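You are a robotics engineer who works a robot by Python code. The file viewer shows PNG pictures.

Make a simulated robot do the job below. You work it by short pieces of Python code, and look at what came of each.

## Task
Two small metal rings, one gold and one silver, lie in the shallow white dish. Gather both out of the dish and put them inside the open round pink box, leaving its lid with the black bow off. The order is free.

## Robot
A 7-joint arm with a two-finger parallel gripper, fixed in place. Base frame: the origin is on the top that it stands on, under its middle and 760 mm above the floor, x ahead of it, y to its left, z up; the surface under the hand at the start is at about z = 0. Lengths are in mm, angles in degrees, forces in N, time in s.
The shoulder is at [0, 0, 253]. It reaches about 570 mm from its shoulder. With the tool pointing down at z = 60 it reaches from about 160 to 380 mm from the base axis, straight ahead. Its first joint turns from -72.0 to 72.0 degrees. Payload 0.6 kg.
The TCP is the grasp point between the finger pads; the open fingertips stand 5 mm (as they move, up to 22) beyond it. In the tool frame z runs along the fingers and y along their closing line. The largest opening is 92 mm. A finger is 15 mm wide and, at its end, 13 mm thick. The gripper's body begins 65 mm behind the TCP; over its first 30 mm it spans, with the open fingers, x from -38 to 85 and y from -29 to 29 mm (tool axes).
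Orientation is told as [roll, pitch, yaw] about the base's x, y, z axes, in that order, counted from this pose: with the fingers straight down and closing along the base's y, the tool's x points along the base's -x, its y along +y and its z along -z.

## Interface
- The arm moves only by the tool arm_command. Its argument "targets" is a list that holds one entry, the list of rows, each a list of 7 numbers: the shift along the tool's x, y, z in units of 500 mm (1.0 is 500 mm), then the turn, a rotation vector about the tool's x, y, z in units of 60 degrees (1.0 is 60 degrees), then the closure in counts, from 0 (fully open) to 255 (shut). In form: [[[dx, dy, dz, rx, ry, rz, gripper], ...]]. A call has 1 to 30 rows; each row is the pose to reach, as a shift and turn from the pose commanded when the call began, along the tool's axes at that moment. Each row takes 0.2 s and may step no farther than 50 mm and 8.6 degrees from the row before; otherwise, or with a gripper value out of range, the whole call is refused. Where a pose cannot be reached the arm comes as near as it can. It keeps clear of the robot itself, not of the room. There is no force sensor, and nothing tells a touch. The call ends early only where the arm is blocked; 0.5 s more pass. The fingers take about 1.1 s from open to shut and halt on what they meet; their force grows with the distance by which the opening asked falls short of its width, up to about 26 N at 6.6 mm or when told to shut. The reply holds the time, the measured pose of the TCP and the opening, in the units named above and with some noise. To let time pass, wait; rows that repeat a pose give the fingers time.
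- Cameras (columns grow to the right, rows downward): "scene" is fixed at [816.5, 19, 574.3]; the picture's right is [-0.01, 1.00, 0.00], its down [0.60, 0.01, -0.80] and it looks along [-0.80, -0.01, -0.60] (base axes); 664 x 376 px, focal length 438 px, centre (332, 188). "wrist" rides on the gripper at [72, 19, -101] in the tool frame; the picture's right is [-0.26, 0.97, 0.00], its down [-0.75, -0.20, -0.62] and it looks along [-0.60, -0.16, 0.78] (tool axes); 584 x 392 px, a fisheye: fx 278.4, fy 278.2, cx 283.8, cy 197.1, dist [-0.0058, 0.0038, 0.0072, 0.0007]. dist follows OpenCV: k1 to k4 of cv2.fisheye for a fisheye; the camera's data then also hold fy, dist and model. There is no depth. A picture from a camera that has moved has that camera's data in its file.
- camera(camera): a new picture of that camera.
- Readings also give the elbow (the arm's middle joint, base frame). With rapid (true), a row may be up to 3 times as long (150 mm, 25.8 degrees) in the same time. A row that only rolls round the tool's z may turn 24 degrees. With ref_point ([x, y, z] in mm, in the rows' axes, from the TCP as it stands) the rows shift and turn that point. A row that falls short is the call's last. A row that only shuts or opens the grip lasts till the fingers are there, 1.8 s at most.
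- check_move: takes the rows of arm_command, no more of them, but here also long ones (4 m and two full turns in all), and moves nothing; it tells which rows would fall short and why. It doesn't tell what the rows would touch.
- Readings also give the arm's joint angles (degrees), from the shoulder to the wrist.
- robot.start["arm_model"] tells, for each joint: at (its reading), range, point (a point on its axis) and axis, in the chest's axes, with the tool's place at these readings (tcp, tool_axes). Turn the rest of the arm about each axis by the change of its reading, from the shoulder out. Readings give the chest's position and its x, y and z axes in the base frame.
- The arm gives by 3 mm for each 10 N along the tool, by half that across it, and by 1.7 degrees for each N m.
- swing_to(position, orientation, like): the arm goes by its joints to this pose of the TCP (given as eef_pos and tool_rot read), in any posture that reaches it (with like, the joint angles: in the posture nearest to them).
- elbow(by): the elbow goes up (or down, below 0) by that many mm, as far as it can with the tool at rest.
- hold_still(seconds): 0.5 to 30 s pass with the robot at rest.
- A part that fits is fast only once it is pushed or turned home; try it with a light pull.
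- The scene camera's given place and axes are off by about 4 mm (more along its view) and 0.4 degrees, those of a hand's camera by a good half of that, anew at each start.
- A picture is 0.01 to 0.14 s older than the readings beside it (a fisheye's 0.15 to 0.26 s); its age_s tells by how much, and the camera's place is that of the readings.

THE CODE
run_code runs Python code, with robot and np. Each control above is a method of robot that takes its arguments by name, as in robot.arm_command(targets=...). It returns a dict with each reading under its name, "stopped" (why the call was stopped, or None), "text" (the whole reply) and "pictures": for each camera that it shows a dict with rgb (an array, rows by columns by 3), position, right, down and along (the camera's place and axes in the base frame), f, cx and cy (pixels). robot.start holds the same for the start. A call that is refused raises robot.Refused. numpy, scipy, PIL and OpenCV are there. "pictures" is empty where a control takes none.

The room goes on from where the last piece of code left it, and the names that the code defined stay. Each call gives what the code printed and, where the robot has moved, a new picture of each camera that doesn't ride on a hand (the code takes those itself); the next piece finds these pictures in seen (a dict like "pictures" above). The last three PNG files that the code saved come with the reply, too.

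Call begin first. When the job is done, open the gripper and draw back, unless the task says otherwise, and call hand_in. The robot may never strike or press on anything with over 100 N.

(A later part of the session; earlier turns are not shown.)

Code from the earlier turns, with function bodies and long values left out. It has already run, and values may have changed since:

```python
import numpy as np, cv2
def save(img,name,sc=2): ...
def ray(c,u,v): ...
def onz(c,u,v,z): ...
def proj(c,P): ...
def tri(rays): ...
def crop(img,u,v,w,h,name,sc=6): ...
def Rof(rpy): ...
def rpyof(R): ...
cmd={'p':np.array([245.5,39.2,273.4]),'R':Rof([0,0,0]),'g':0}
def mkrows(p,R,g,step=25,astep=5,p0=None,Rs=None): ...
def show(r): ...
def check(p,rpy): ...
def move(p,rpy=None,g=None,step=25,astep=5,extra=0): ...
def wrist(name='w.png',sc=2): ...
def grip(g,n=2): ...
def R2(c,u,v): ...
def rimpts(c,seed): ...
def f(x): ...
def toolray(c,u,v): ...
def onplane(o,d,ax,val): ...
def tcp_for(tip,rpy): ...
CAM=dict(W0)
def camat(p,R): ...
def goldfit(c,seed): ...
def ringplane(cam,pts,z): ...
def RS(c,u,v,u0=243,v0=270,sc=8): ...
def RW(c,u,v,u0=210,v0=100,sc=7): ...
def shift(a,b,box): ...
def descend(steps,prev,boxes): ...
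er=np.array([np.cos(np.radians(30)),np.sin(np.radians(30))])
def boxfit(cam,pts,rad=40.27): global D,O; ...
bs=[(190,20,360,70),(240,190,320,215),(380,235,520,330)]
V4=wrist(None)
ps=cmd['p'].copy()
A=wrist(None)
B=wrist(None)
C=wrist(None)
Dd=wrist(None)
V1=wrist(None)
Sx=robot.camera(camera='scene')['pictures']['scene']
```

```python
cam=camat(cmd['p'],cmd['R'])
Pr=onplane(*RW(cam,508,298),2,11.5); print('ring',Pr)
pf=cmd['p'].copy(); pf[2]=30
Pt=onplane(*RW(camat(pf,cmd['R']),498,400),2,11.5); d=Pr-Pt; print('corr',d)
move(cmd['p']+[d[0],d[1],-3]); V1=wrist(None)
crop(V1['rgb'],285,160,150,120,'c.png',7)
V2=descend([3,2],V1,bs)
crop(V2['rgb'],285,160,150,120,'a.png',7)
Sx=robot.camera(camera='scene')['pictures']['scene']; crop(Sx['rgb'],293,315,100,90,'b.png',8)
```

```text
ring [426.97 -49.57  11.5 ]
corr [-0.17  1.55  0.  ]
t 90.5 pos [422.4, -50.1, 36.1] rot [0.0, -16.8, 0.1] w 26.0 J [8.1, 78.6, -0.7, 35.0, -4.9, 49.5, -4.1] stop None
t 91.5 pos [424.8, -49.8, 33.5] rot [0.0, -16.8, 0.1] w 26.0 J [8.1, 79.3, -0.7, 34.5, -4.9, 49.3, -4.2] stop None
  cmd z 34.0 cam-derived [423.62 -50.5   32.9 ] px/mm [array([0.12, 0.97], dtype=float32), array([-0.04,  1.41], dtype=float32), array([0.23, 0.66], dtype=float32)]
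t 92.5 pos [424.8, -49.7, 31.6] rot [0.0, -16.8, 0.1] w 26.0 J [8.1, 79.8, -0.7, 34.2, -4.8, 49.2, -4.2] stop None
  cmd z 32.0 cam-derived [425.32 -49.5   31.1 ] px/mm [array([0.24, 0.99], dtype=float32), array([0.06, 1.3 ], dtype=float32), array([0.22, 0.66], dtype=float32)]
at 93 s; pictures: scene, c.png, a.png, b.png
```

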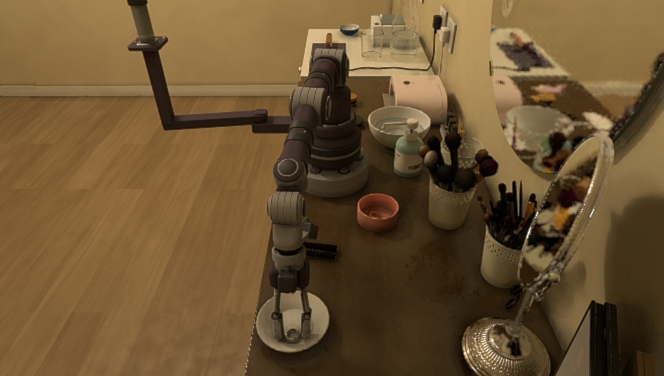

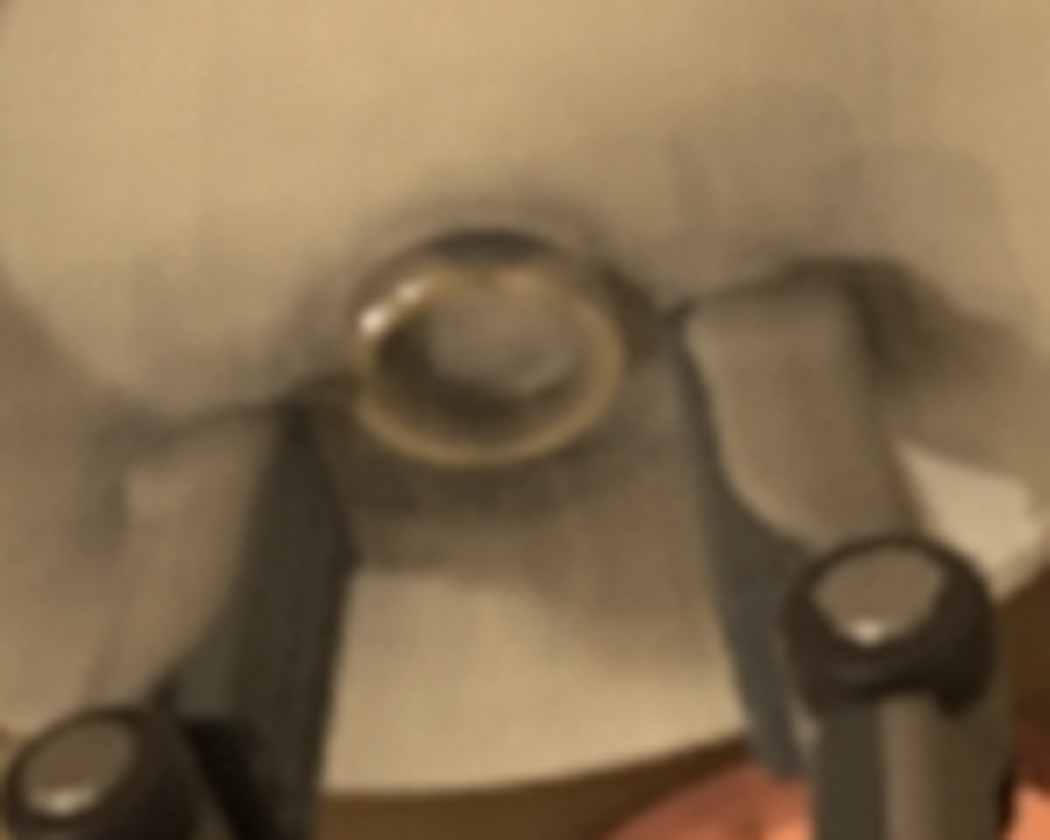

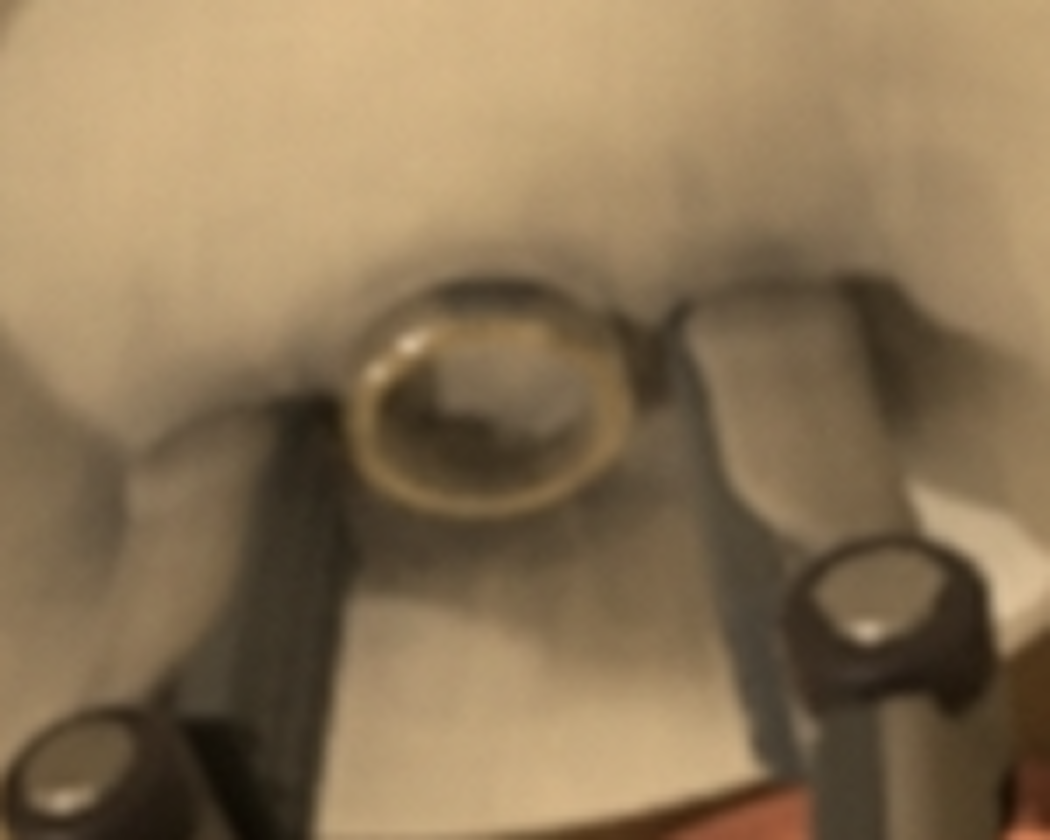

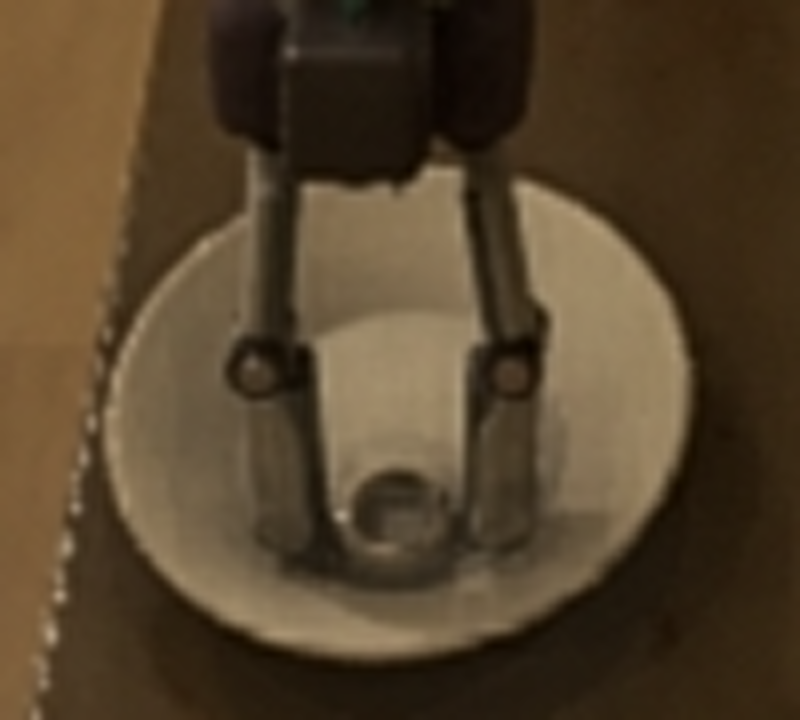

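```python
V3=descend([1,1,1],V2,bs)
crop(V3['rgb'],285,160,150,120,'a.png',7)
Sx=robot.camera(camera='scene')['pictures']['scene']; crop(Sx['rgb'],293,315,100,90,'b.png',8)
```

```text
t 93.5 pos [424.2, -50.4, 30.4] rot [0.0, -16.8, 0.1] w 26.0 J [8.1, 80.1, -0.6, 33.9, -4.8, 49.1, -4.2] stop None
  cmd z 31.0 cam-derived [424.12 -50.9   30.1 ] px/mm [array([0.18, 0.76], dtype=float32), array([0.12, 0.87], dtype=float32), array([0.19, 0.59], dtype=float32)]
t 94.4 pos [424.2, -50.4, 30.4] rot [0.0, -16.8, 0.1] w 26.0 J [8.1, 80.1, -0.7, 33.9, -4.8, 49.1, -4.2] stop None
  cmd z 30.0 cam-derived [424.12 -50.8   30.  ] px/mm [array([0.  , 0.02], dtype=float32), array([-0.01, -0.1 ], dtype=float32), array([0.11, 0.15], dtype=float32)]
t 95.3 pos [424.2, -50.4, 30.3] rot [-0.1, -16.8, 0.1] w 26.0 J [8.1, 80.1, -0.7, 33.8, -4.8, 49.2, -4.2] stop None
  cmd z 29.0 cam-derived [424.12 -50.8   30.  ] px/mm [array([ 0.02, -0.01], dtype=float32), array([-0.05, -0.13], dtype=float32), array([0.05, 0.04], dtype=float32)]
at 96 s; pictures: scene, a.png, b.png
```

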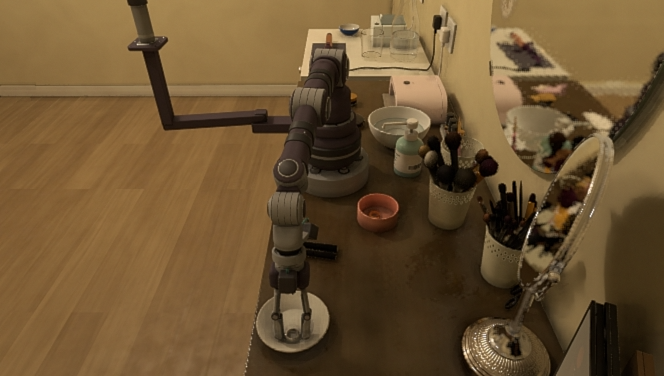

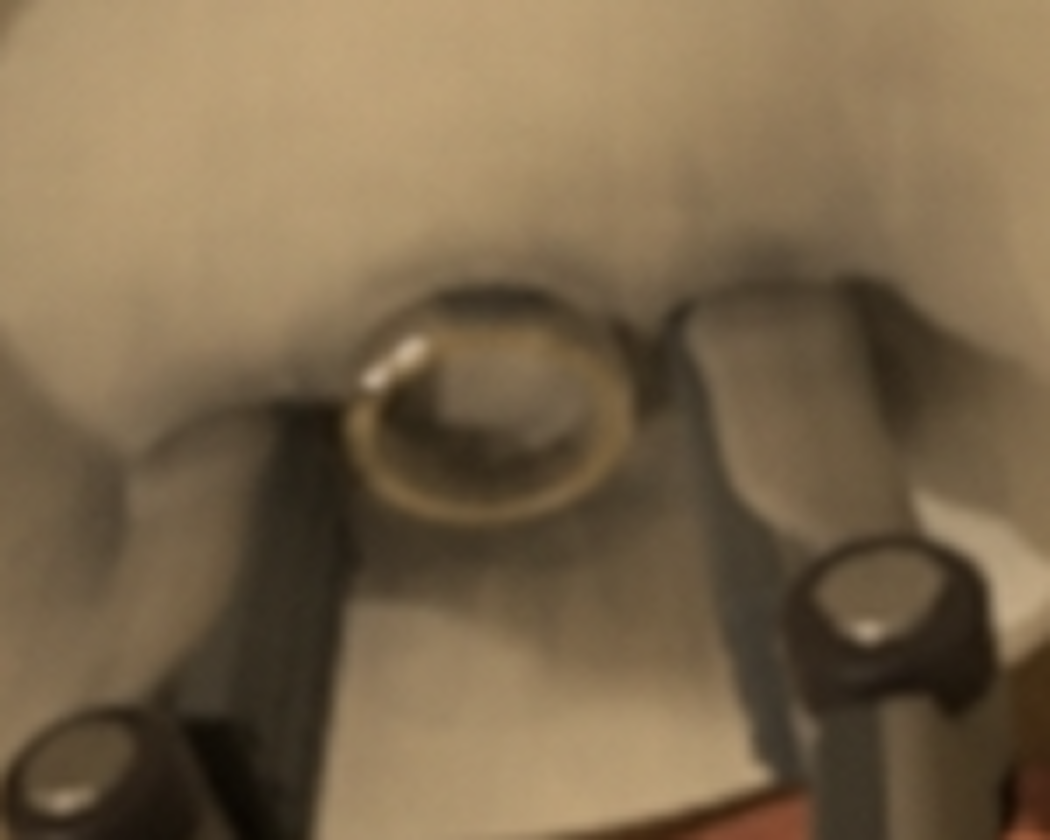

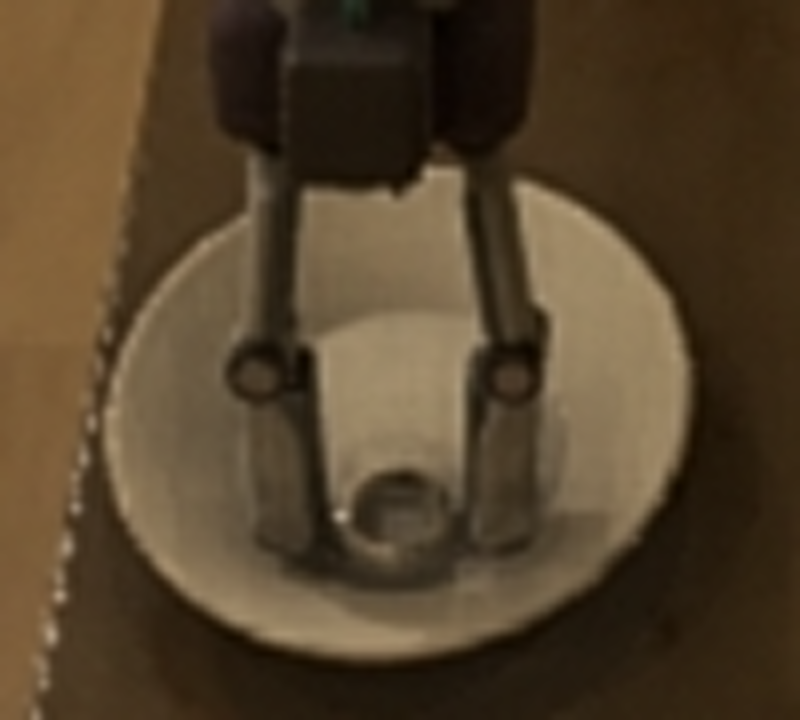

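```python
move(cmd['p']+[0,0,2.0])
grip(210,3)
ims=[wrist(None)]
for dz in (0.6,0.6):
    move(cmd['p']+[0,0,dz]); grip(210,2); ims.append(wrist(None))
save(np.hstack([x['rgb'][120:200,235:335] for x in ims]),'a.png',6)
```

```text
t 96.4 pos [424.4, -48.9, 31.7] rot [0.0, -16.8, 0.1] w 26.0 J [8.1, 80.9, -0.6, 32.3, -4.7, 50.0, -4.2] stop None
t 97.6 pos [424.6, -49.8, 30.7] rot [-0.1, -16.8, 0.1] w 21.2 J [7.9, 80.7, -0.6, 32.5, -4.6, 49.9, -4.1] stop None
t 98.4 pos [424.5, -49.8, 30.7] rot [-0.1, -16.8, 0.1] w 21.2 J [7.9, 80.7, -0.6, 32.5, -4.6, 49.9, -4.1] stop None
t 98.9 pos [424.5, -49.8, 30.7] rot [-0.1, -16.8, 0.1] w 21.2 J [7.9, 80.7, -0.6, 32.5, -4.6, 49.9, -4.1] stop None
t 99.9 pos [425.2, -48.6, 31.9] rot [-0.1, -16.8, 0.1] w 21.2 J [7.9, 80.5, -0.6, 32.7, -4.6, 50.0, -4.1] stop None
t 100.3 pos [425.2, -48.6, 32.0] rot [-0.1, -16.8, 0.1] w 21.2 J [7.9, 80.5, -0.6, 32.7, -4.6, 50.0, -4.1] stop None
at 101 s; pictures: scene, a.png
```

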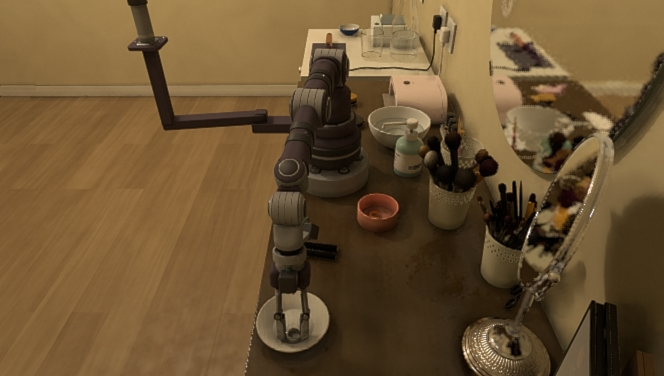

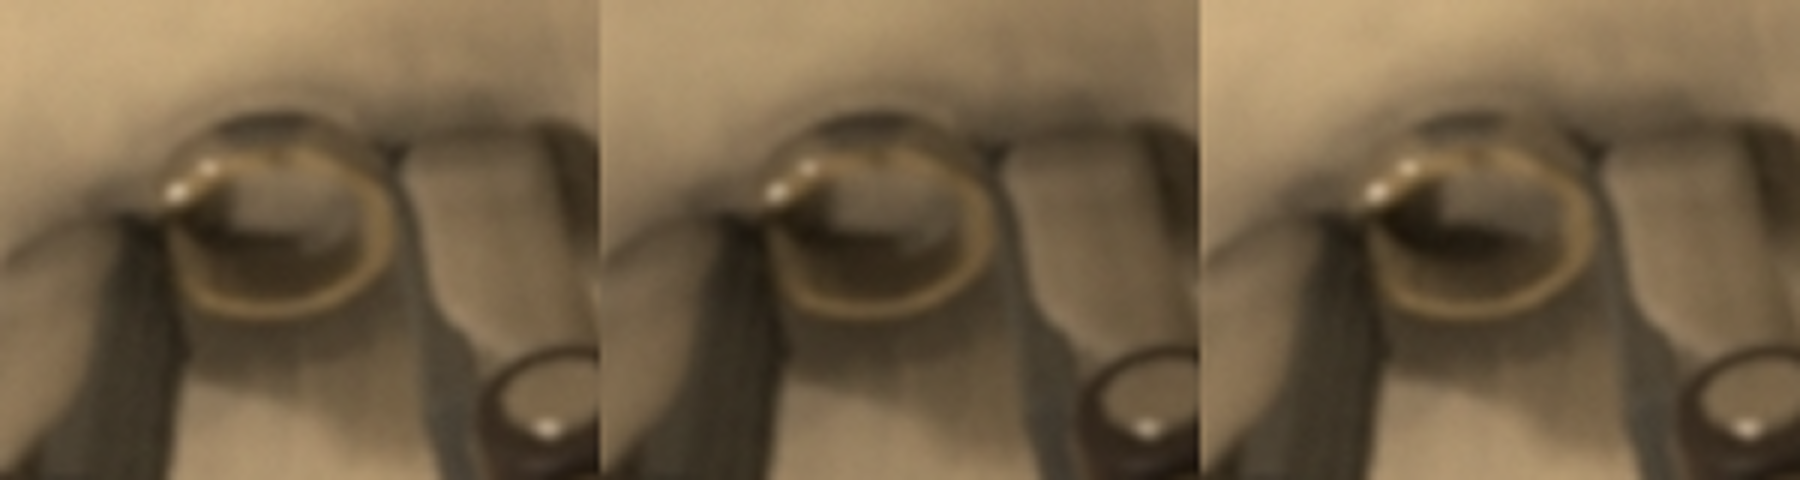

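```python
ims=[]
for d in ([0,0,2],[-12,0,1.5],[-8,0,6]):
    move(cmd['p']+d,step=2); grip(210,2); ims.append(wrist(None))
    if ims[-1]['w']<19.5: break
save(np.hstack([x['rgb'][120:200,235:335] for x in ims]),'a.png',6)
Sx=robot.camera(camera='scene')['pictures']['scene']; crop(Sx['rgb'],293,315,100,90,'b.png',8)
```

```text
t 101.4 pos [424.4, -49.4, 32.7] rot [-0.1, -16.8, 0.1] w 21.2 J [8.1, 79.4, -0.7, 34.5, -4.8, 49.4, -4.1] stop None
t 101.8 pos [424.4, -49.4, 33.0] rot [-0.1, -16.8, 0.1] w 21.2 J [8.1, 79.3, -0.7, 34.5, -4.8, 49.4, -4.1] stop None
t 104.1 pos [411.2, -50.5, 34.7] rot [-0.1, -16.8, 0.1] w 21.2 J [8.0, 72.1, -1.6, 48.9, -5.4, 42.1, -4.2] stop None
t 104.6 pos [411.1, -50.6, 34.7] rot [-0.1, -16.8, 0.1] w 21.2 J [8.0, 72.1, -1.6, 49.0, -5.4, 42.1, -4.2] stop None
t 106.6 pos [403.5, -50.6, 40.4] rot [-0.1, -16.8, 0.1] w 21.2 J [8.0, 67.4, -2.1, 56.8, -5.7, 38.9, -4.4] stop None
t 107.0 pos [403.5, -50.8, 40.4] rot [-0.1, -16.8, 0.1] w 21.2 J [8.0, 67.4, -2.1, 56.8, -5.7, 38.9, -4.4] stop None
at 108 s; pictures: scene, a.png, b.png
```

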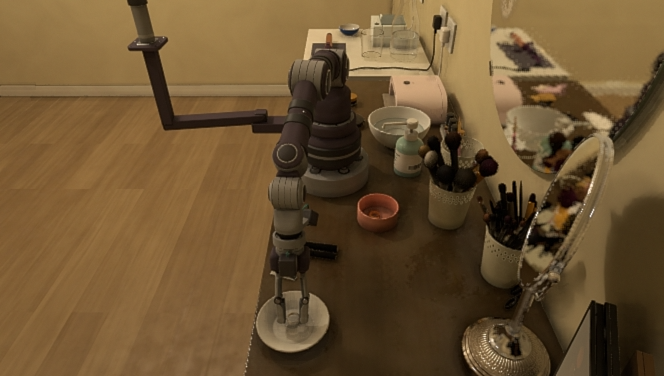

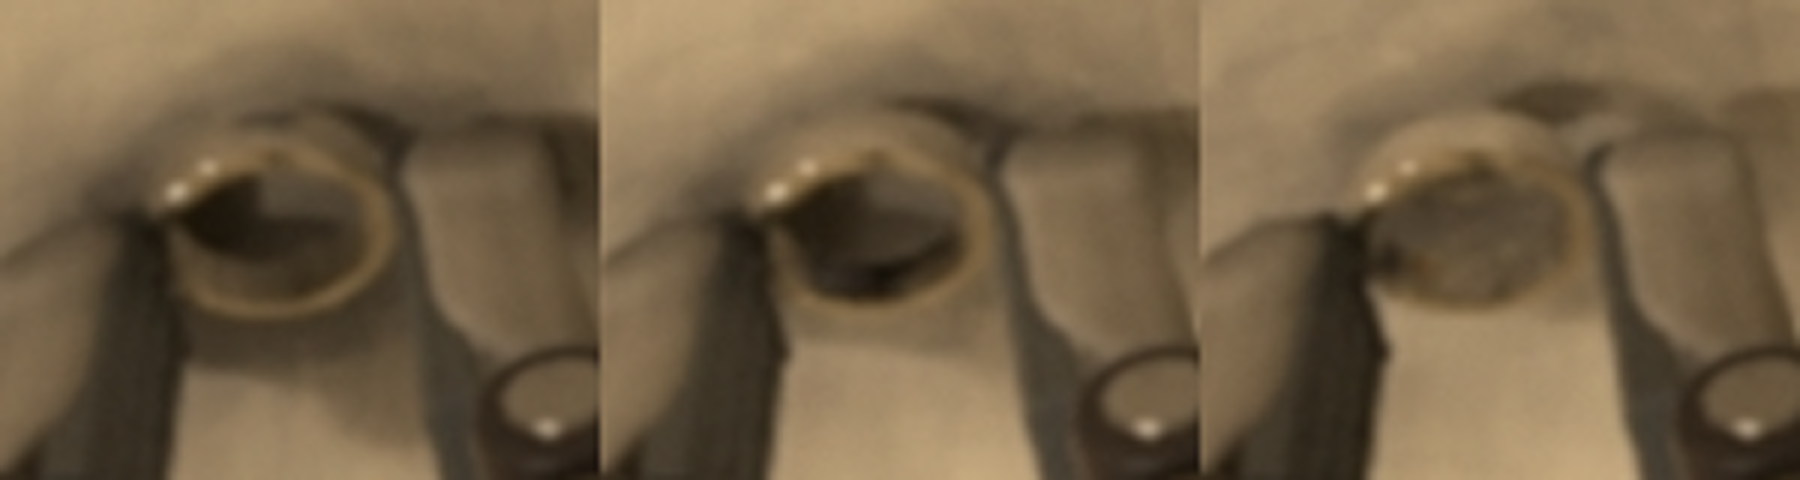

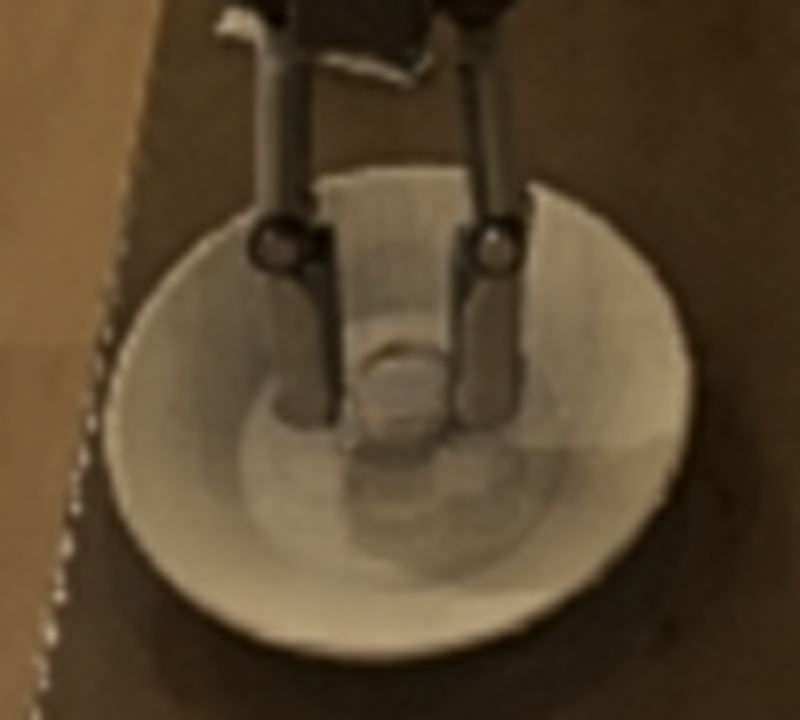

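```python
move(cmd['p']+[0,0,8],step=3)
robot.hold_still(seconds=3); grip(210,2); K1=wrist(None)
print('ring shift',shift(ims[-1],K1,(258,140,302,176)))
p2=np.array([157.9,96.0])+12*er
for pt in (0,-8,-12,-17):
    q=np.array([*p2,0])-(Rof([0,pt,30])@np.array([0,0,21.]))*[1,1,0]
    for z in (27,80): check([q[0],q[1],z],[0,pt,30])
crop(K1['rgb'],285,160,150,120,'a.png',6)
```

```text
t 108.5 pos [403.7, -50.3, 49.7] rot [-0.1, -16.8, 0.1] w 21.2 J [8.0, 65.7, -2.1, 57.5, -5.8, 40.0, -4.3] stop None
t 111.9 pos [403.7, -50.2, 49.7] rot [-0.1, -16.8, 0.1] w 21.2 J [8.0, 65.7, -2.1, 57.5, -5.8, 40.0, -4.3] stop None
ring shift [-0.13  0.55]
[np.float64(168.29230484541327), np.float64(102.0), 27] [0, 0, 30] -> every row is in reach
[np.float64(168.29230484541327), np.float64(102.0), 80] [0, 0, 30] -> every row is in reach
[np.float64(165.76122858536093), np.float64(100.53868243991931), 27] [0, -8, 30] -> every row is in reach
[np.float64(165.76122858536093), np.float64(100.53868243991931), 80] [0, -8, 30] -> every row is in reach
[np.float64(164.51111191958222), np.float64(99.81692724641353), 27] [0, -12, 30] -> every row is in reach
[np.float64(164.51111191958222), np.float64(99.81692724641353), 80] [0, -12, 30] -> every row is in reach
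[np.float64(162.97507704902256), np.float64(98.93009710041126), 27] [0, -17, 30] -> would fall short: row 7 (row 7: joint 4 at its end (1 is at the shoulder); short by 15.0 mm and 1.0 degrees; no clear posture reaches the last pose from here; it does with the tool turned by [-12.0, -7.0, -4.0] degrees about the base axes)
[np.float64(162.97507704902256), np.float64(98.93009710041126), 80] [0, -17, 30] -> would fall short: row 7 (row 7: joint 4 at its end (1 is at the shoulder); short by 31.0 mm and 3.0 degrees; no clear posture reaches the last pose from here; it does with the tool turned by [-14.0, 4.0, -3.0] degrees about the base axes)
at 112 s; pictures: scene, a.png
```

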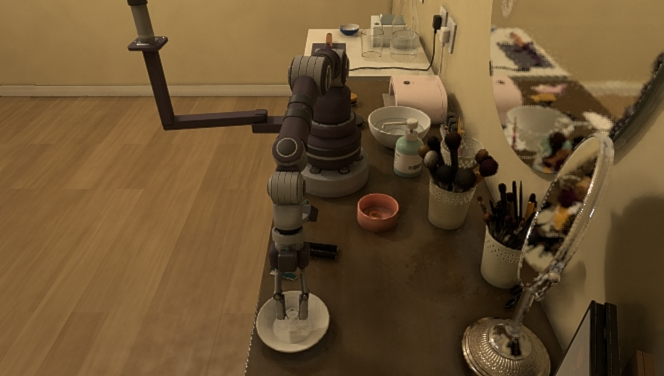

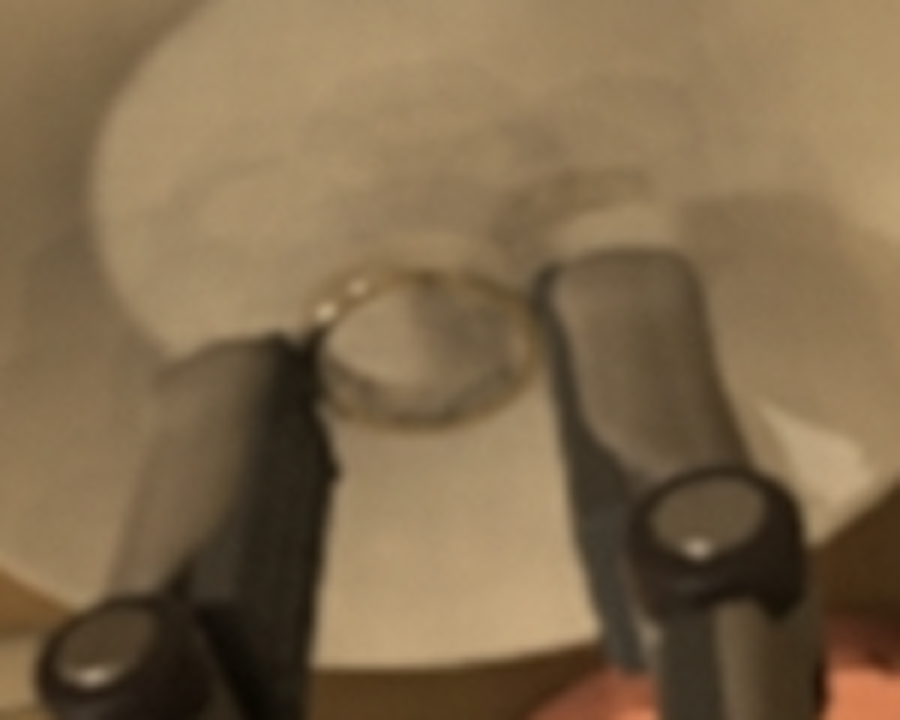

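```python
robot.hold_still(seconds=10); grip(210,2); K2=wrist(None)
print('ring shift',shift(K1,K2,(258,140,302,176)),shift(K1,K2,(268,164,296,176)),shift(K1,K2,(266,138,296,152)))
save(np.hstack([x['rgb'][120:200,235:335] for x in (K1,K2)]),'a.png',8)
```

```text
t 122.9 pos [403.7, -50.2, 49.7] rot [-0.1, -16.8, 0.1] w 21.2 J [8.0, 65.7, -2.1, 57.5, -5.8, 40.0, -4.3] stop None
ring shift [-0.05  0.03] [-0.04  0.07] [0.05 0.07]
at 123 s; pictures: scene, a.png
```

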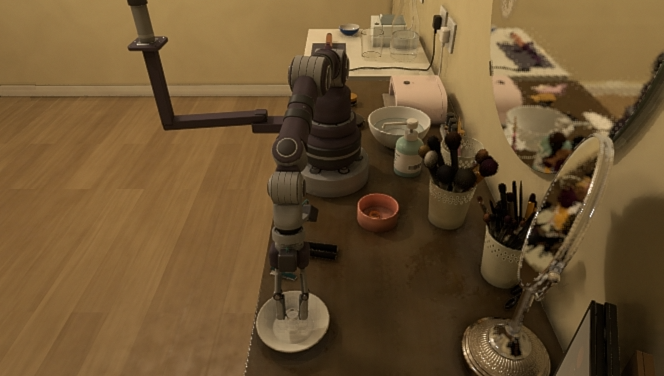

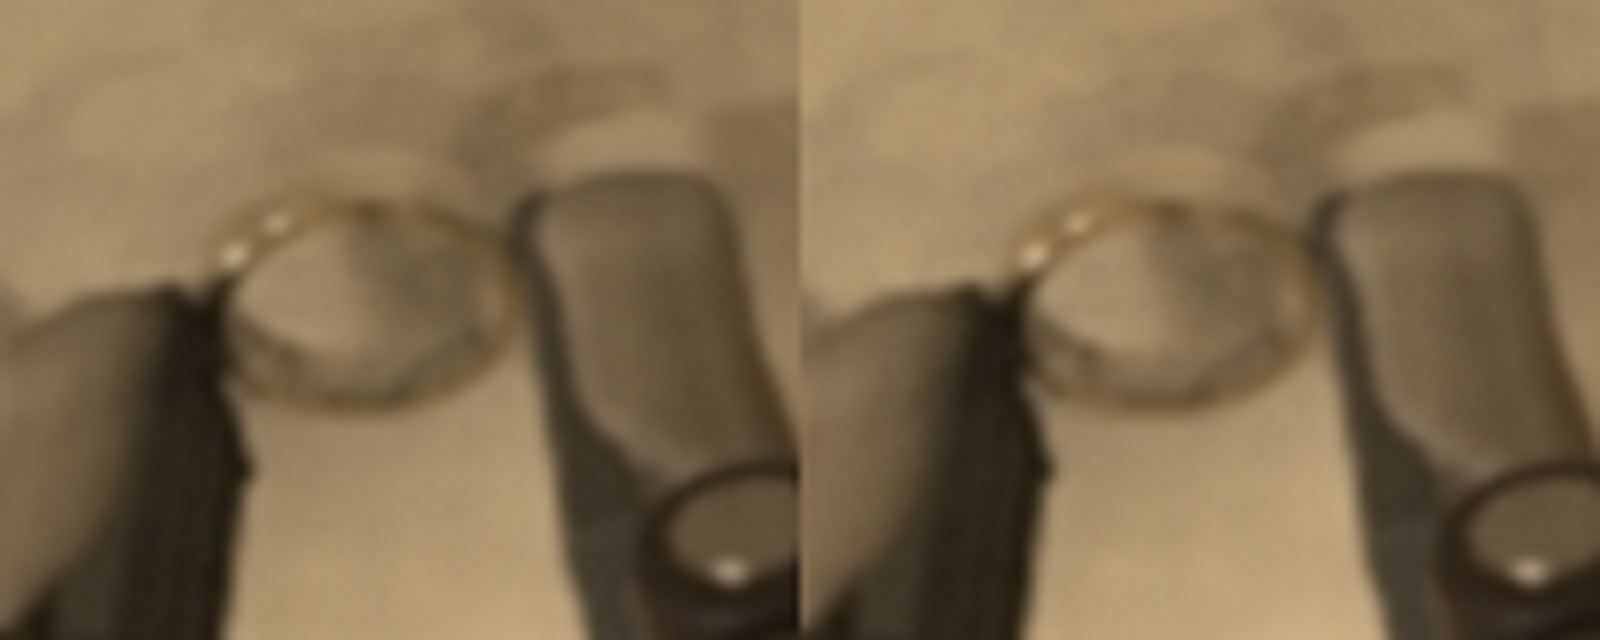

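```python
move([400,-45,75],[0,-17,0],step=6)
move([300,30,85],[0,-13,12],step=12)
ob=[0,-8,30]
q=np.array([*(np.array([157.9,96.0])+13*er),0])-(Rof(ob)@np.array([0,0,21.]))*[1,1,0]
move([q[0],q[1],82],ob,step=12)
H6=wrist('h6.png'); print(cmd['p'])
```

```text
t 124.9 pos [401.1, -45.3, 74.3] rot [-0.1, -16.8, 0.1] w 21.2 J [7.3, 59.8, -2.0, 61.2, -5.6, 42.2, -3.8] stop None
t 127.5 pos [300.7, 27.9, 85.3] rot [-0.1, -13.2, 12.1] w 21.2 J [-4.6, 33.8, -0.9, 107.6, -2.5, 25.6, -6.8] stop None
t 130.6 pos [169.6, 101.4, 80.8] rot [0.0, -7.9, 29.9] w 21.2 J [-21.7, 16.9, 10.8, 140.1, 3.5, 15.4, 0.8] stop None
[166.63 101.04  82.  ]
at 131 s; pictures: scene, h6.png
```

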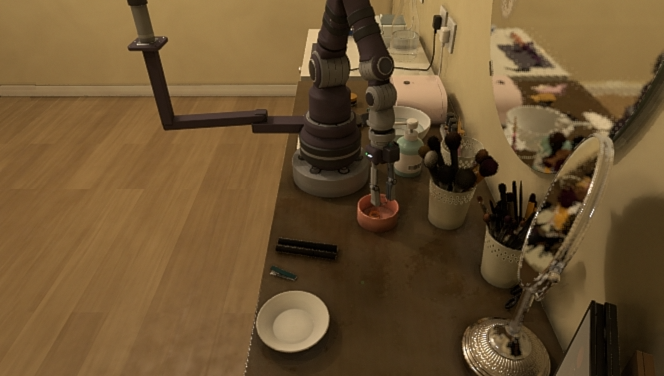

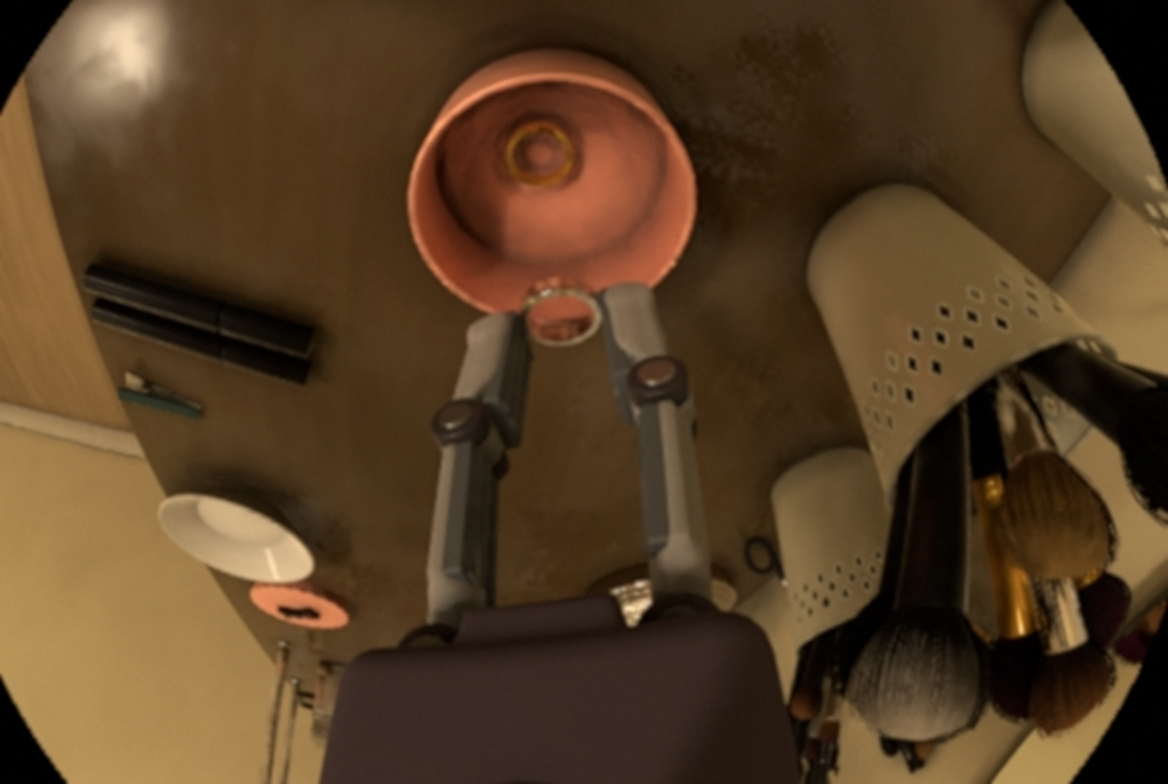

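```python
cam=camat(cmd['p'],cmd['R'])
pts=[(407,200),(697,200),(440,282),(672,275),(550,73),(440,121),(662,118),(485,312)]
bc,res=boxfit(cam,pts);print(bc,res)
gp=onplane(*R2(cam,540,151),2,bc[2]-34.5+7); print('gold',gp,'rel radial',(gp[:2]-bc[:2])@er,'lateral',(gp[:2]-bc[:2])@[-er[1],er[0]])
rt=onplane(*R2(CAM,563,312),2,16); print('ring in tool',rt)
ringw=cmd['p']+cmd['R']@rt; print('held ring rel radial',(ringw[:2]-bc[:2])@er,'lateral',(ringw[:2]-bc[:2])@[-er[1],er[0]])
far=cmd['p']+cmd['R']@np.array([-7.5,0,19]);print('far edge radial',(far[:2]-bc[:2])@er)
```

```text
[153.46  95.66  36.99] [ 0.19 -0.26  0.04  0.64  0.07  0.15 -0.35 -0.5 ]
gold [146.12  90.03   9.49] rel radial -9.1690134929344 lateral -1.204490480296854
ring in tool [ 4.34  0.51 16.  ]
held ring rel radial 12.022174337919571 lateral -1.4129586352223487
far edge radial 24.163438905958017
at 131 s; pictures: none, as the robot has not moved
```

```python
et=np.array([-er[1],er[0]])
p2=cmd['p'][:2]+1.2*et-0.5*er
move([*p2,60],step=6)
H7=wrist('h7.png')
Sx=robot.camera(camera='scene')['pictures']['scene']; crop(Sx['rgb'],378,200,80,80,'b.png',10)
```

```text
t 132.5 pos [165.0, 101.2, 60.7] rot [0.0, -7.7, 30.0] w 21.2 J [-22.6, 23.6, 10.8, 141.1, 4.7, 7.8, 1.4] stop None
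at 133 s; pictures: scene, h7.png, b.png
```

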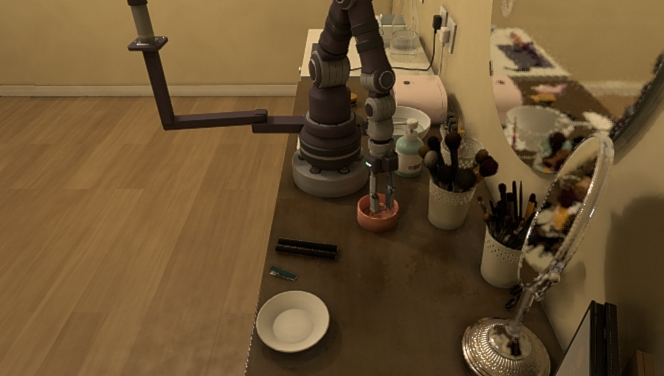

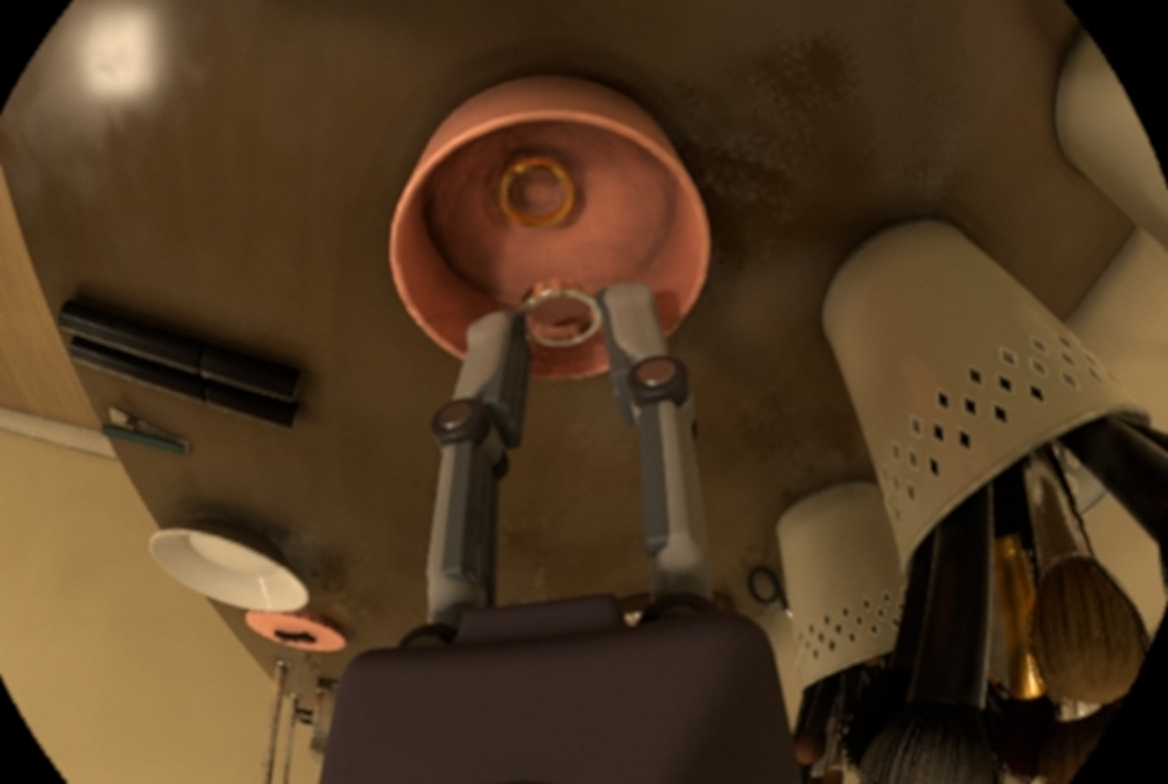

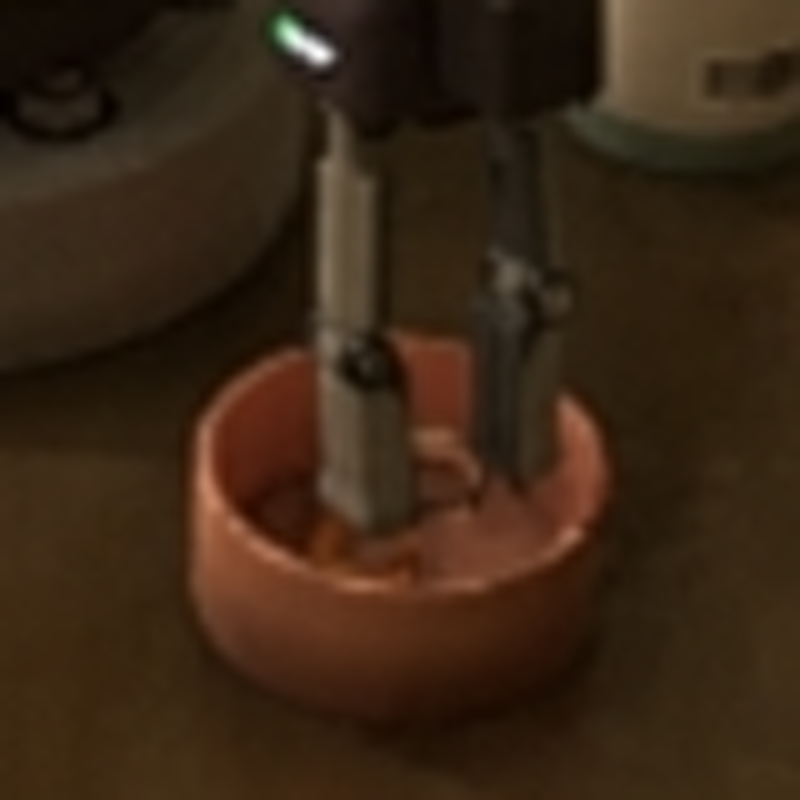

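```python
cam=camat(cmd['p'],Rof(H7['rot']))
pts=[(390,250),(711,245),(420,325),(685,318),(550,111),(425,165),(675,162),(560,379)]
bc,res=boxfit(cam,pts);print(bc,res)
gp=onplane(*R2(cam,537,191),2,bc[2]-34.5+7); print('gold rel',(gp[:2]-bc[:2])@er,(gp[:2]-bc[:2])@et)
ringw=cmd['p']+Rof(H7['rot'])@rt; a,b=(ringw[:2]-bc[:2])@er,(ringw[:2]-bc[:2])@et;print('held rel',a,b)
p2=cmd['p'][:2]+(11-a)*er+(0.3-b)*et; print(p2)
check([*p2,27],ob)
assert np.linalg.norm(p2-cmd['p'][:2])<5
move([*p2,55],step=4);move([*p2,38],step=4)
H8=wrist(None);crop(H8['rgb'],280,150,210,190,'a.png',5)
Sx=robot.camera(camera='scene')['pictures']['scene']; crop(Sx['rgb'],378,200,80,80,'b.png',10)
```

```text
[156.29  96.46  34.85] [ 0.3   0.28  0.08  0.13 -0.1  -0.17 -0.18 -0.35]
gold rel -8.511912055809583 -1.324992100388701
held rel 8.585986307423786 0.5065642689135293
[167.79 102.86]
[np.float64(167.78812060456443), np.float64(102.85602986635547), 27] [0, -8, 30] -> every row is in reach
t 133.7 pos [167.9, 102.8, 55.9] rot [0.0, -7.7, 30.0] w 21.2 J [-22.7, 25.4, 10.6, 139.9, 4.9, 7.1, 1.2] stop None
t 135.1 pos [169.4, 103.6, 37.5] rot [0.0, -7.9, 29.9] w 21.2 J [-26.0, 31.7, 7.3, 138.7, 4.1, 1.9, 1.7] stop None
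at 136 s; pictures: scene, a.png, b.png
```

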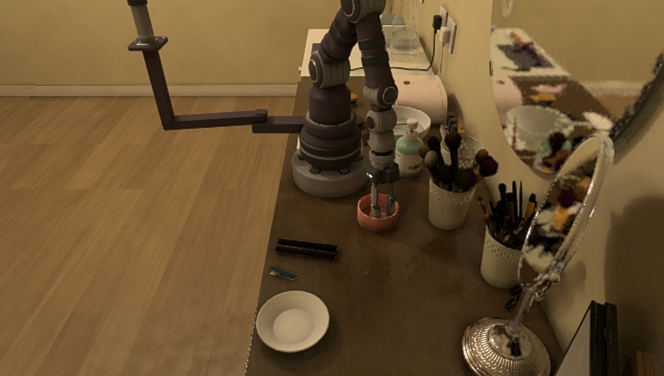

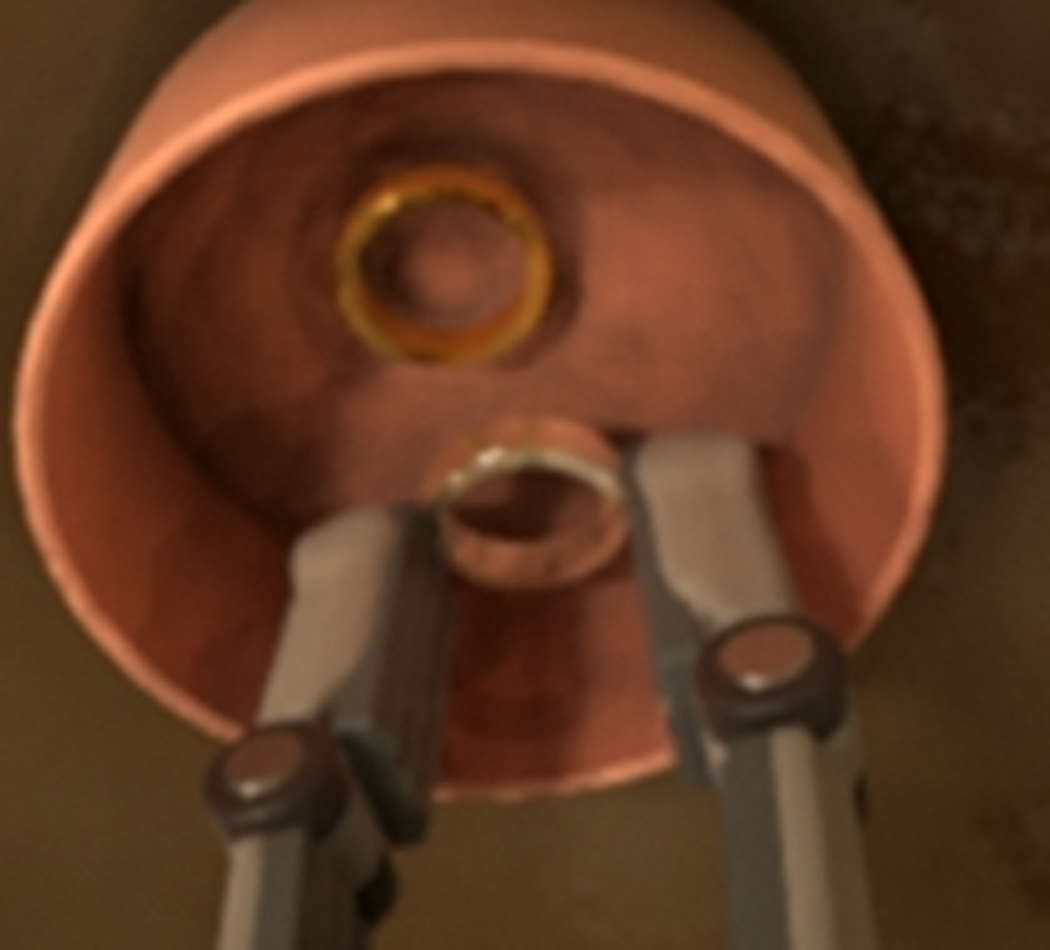

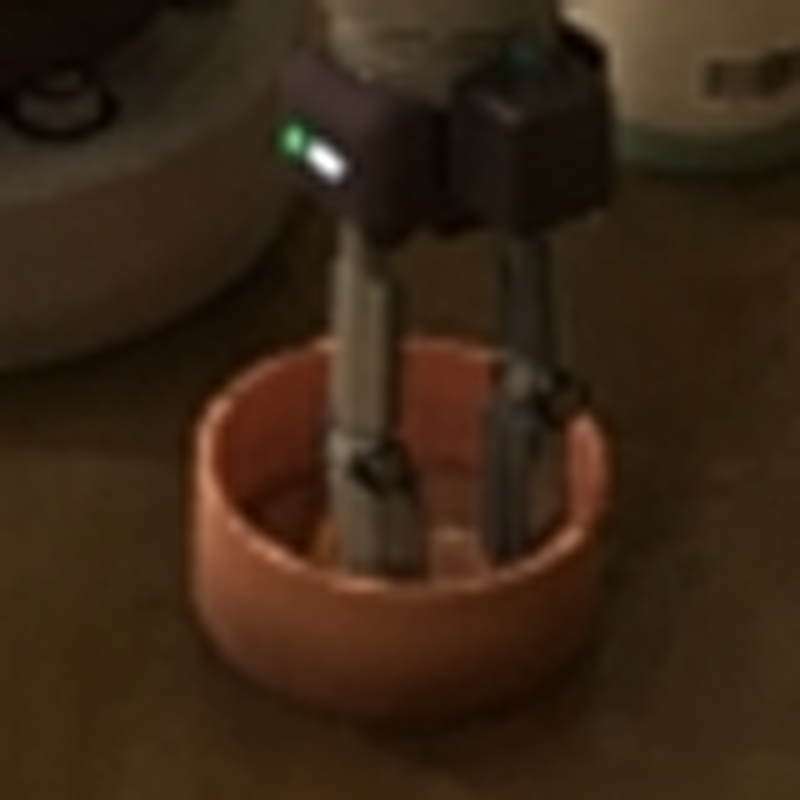

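```python
cam=camat(cmd['p'],Rof(H8['rot']))
def c5(u,v): return ((175+(u+.5)/5-.5)*2+.5,(55+(v+.5)/5-.5)*2+.5)
pts=[c5(*q) for q in [(13,420),(947,400),(490,38),(120,185),(850,178),(130,672),(870,625),(550,797)]]
bc,res=boxfit(cam,pts);print(bc,res)
gp=onplane(*R2(cam,*c5(445,266)),2,bc[2]-34.5+7); print('gold rel',(gp[:2]-bc[:2])@er,(gp[:2]-bc[:2])@et)
ringw=cmd['p']+Rof(H8['rot'])@rt; print('held rel',(ringw[:2]-bc[:2])@er,(ringw[:2]-bc[:2])@et,'dist',np.linalg.norm((ringw-gp)[:2]))
bb=[(220,45,330,80),(15,160,150,235),(430,180,560,290)]
H9=descend([4,3,2],H8,bb)
crop(H9['rgb'],280,150,210,190,'a.png',5)
```

```text
[154.76  94.43  35.77] [ 0.16 -0.04 -0.07 -0.26  0.42 -0.08 -0.41  0.27]
gold rel -8.014302675131914 -1.3152561321583864
held rel 13.364583165218743 1.2987900703718605 dist 21.53810570416323
t 136.4 pos [168.0, 104.0, 34.1] rot [0.0, -7.8, 29.9] w 21.2 J [-26.2, 33.0, 7.2, 138.7, 4.2, 0.7, 1.8] stop None
  cmd z 34.0 cam-derived [167.83 103.48  33.76] px/mm [array([-0.07,  1.36], dtype=float32), array([-0.35,  1.09], dtype=float32), array([0.69, 2.09], dtype=float32)]
t 137.5 pos [167.8, 103.2, 30.7] rot [0.0, -7.8, 29.9] w 21.2 J [-26.2, 33.7, 7.2, 138.5, 4.3, 0.1, 1.8] stop None
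  cmd z 31.0 cam-derived [168.63 102.78  31.36] px/mm [array([0.08, 0.61], dtype=float32), array([-0.31,  0.68], dtype=float32), array([0.65, 1.3 ], dtype=float32)]
t 138.5 pos [167.8, 103.5, 29.8] rot [0.0, -7.8, 29.9] w 21.2 J [-26.3, 34.6, 7.1, 138.3, 4.3, -0.6, 1.7] stop None
  cmd z 29.0 cam-derived [169.63 103.98  28.96] px/mm [array([-0.  ,  1.39], dtype=float32), array([-0.57,  1.36], dtype=float32), array([1.22, 2.59], dtype=float32)]
at 139 s; pictures: scene, a.png
```

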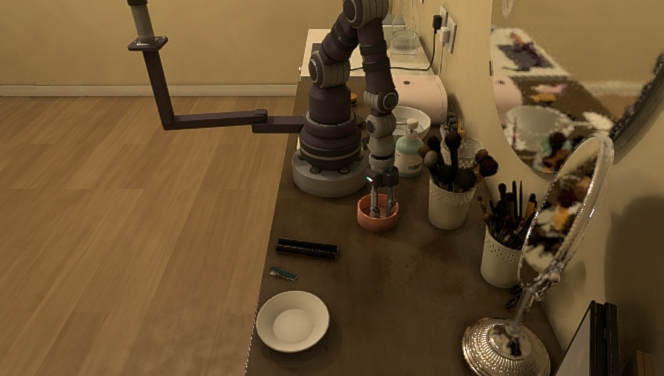

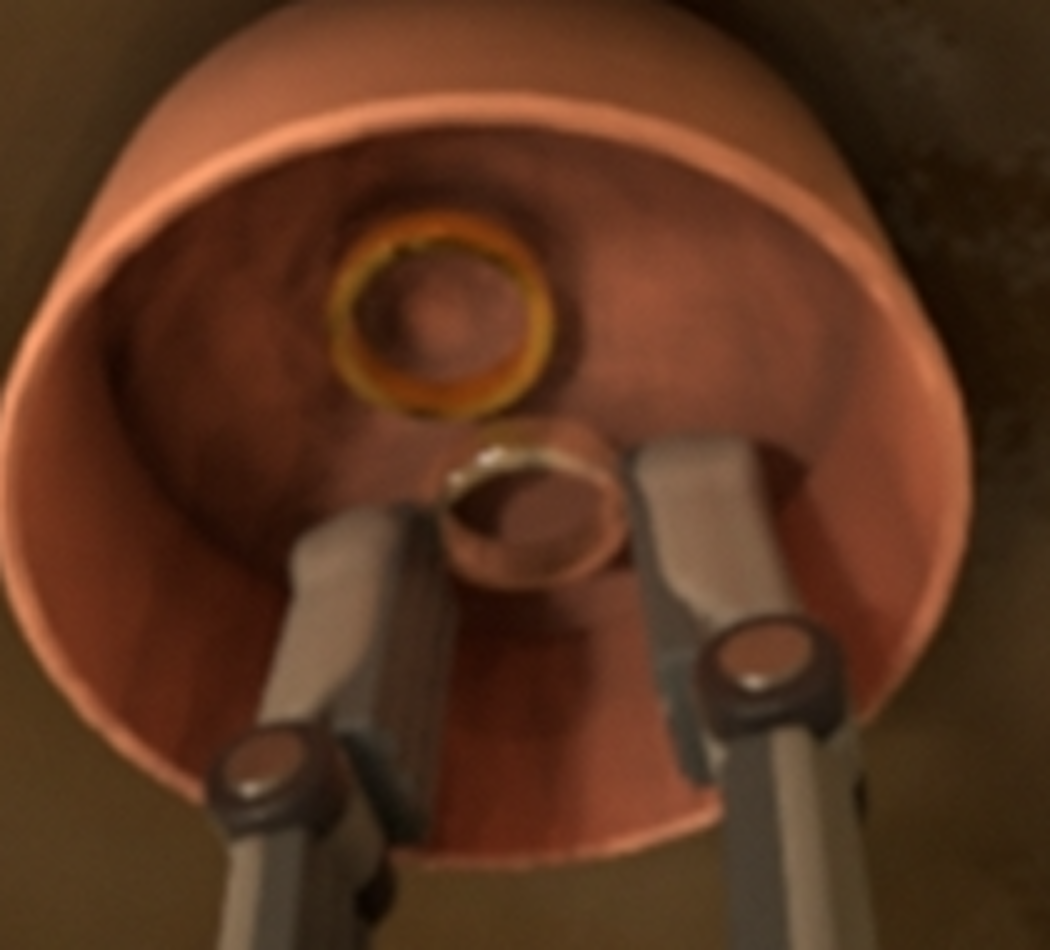

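```python
p2=cmd['p'][:2]-1.0*er-0.8*et
move([*p2,27.3]); H10=wrist(None)
grip(184,3)
H11=wrist(None)
save(np.hstack([x['rgb'][60:240,175:385] for x in (H10,H11)]),'a.png',4)
```

```text
t 139.8 pos [168.5, 101.2, 27.0] rot [0.0, -8.0, 29.9] w 21.2 J [-26.0, 35.1, 6.9, 138.5, 4.2, -1.3, 1.3] stop None
t 141.5 pos [168.4, 100.9, 27.0] rot [0.0, -8.0, 29.9] w 25.3 J [-25.9, 35.1, 6.9, 138.5, 4.2, -1.3, 1.3] stop None
at 142 s; pictures: scene, a.png
```

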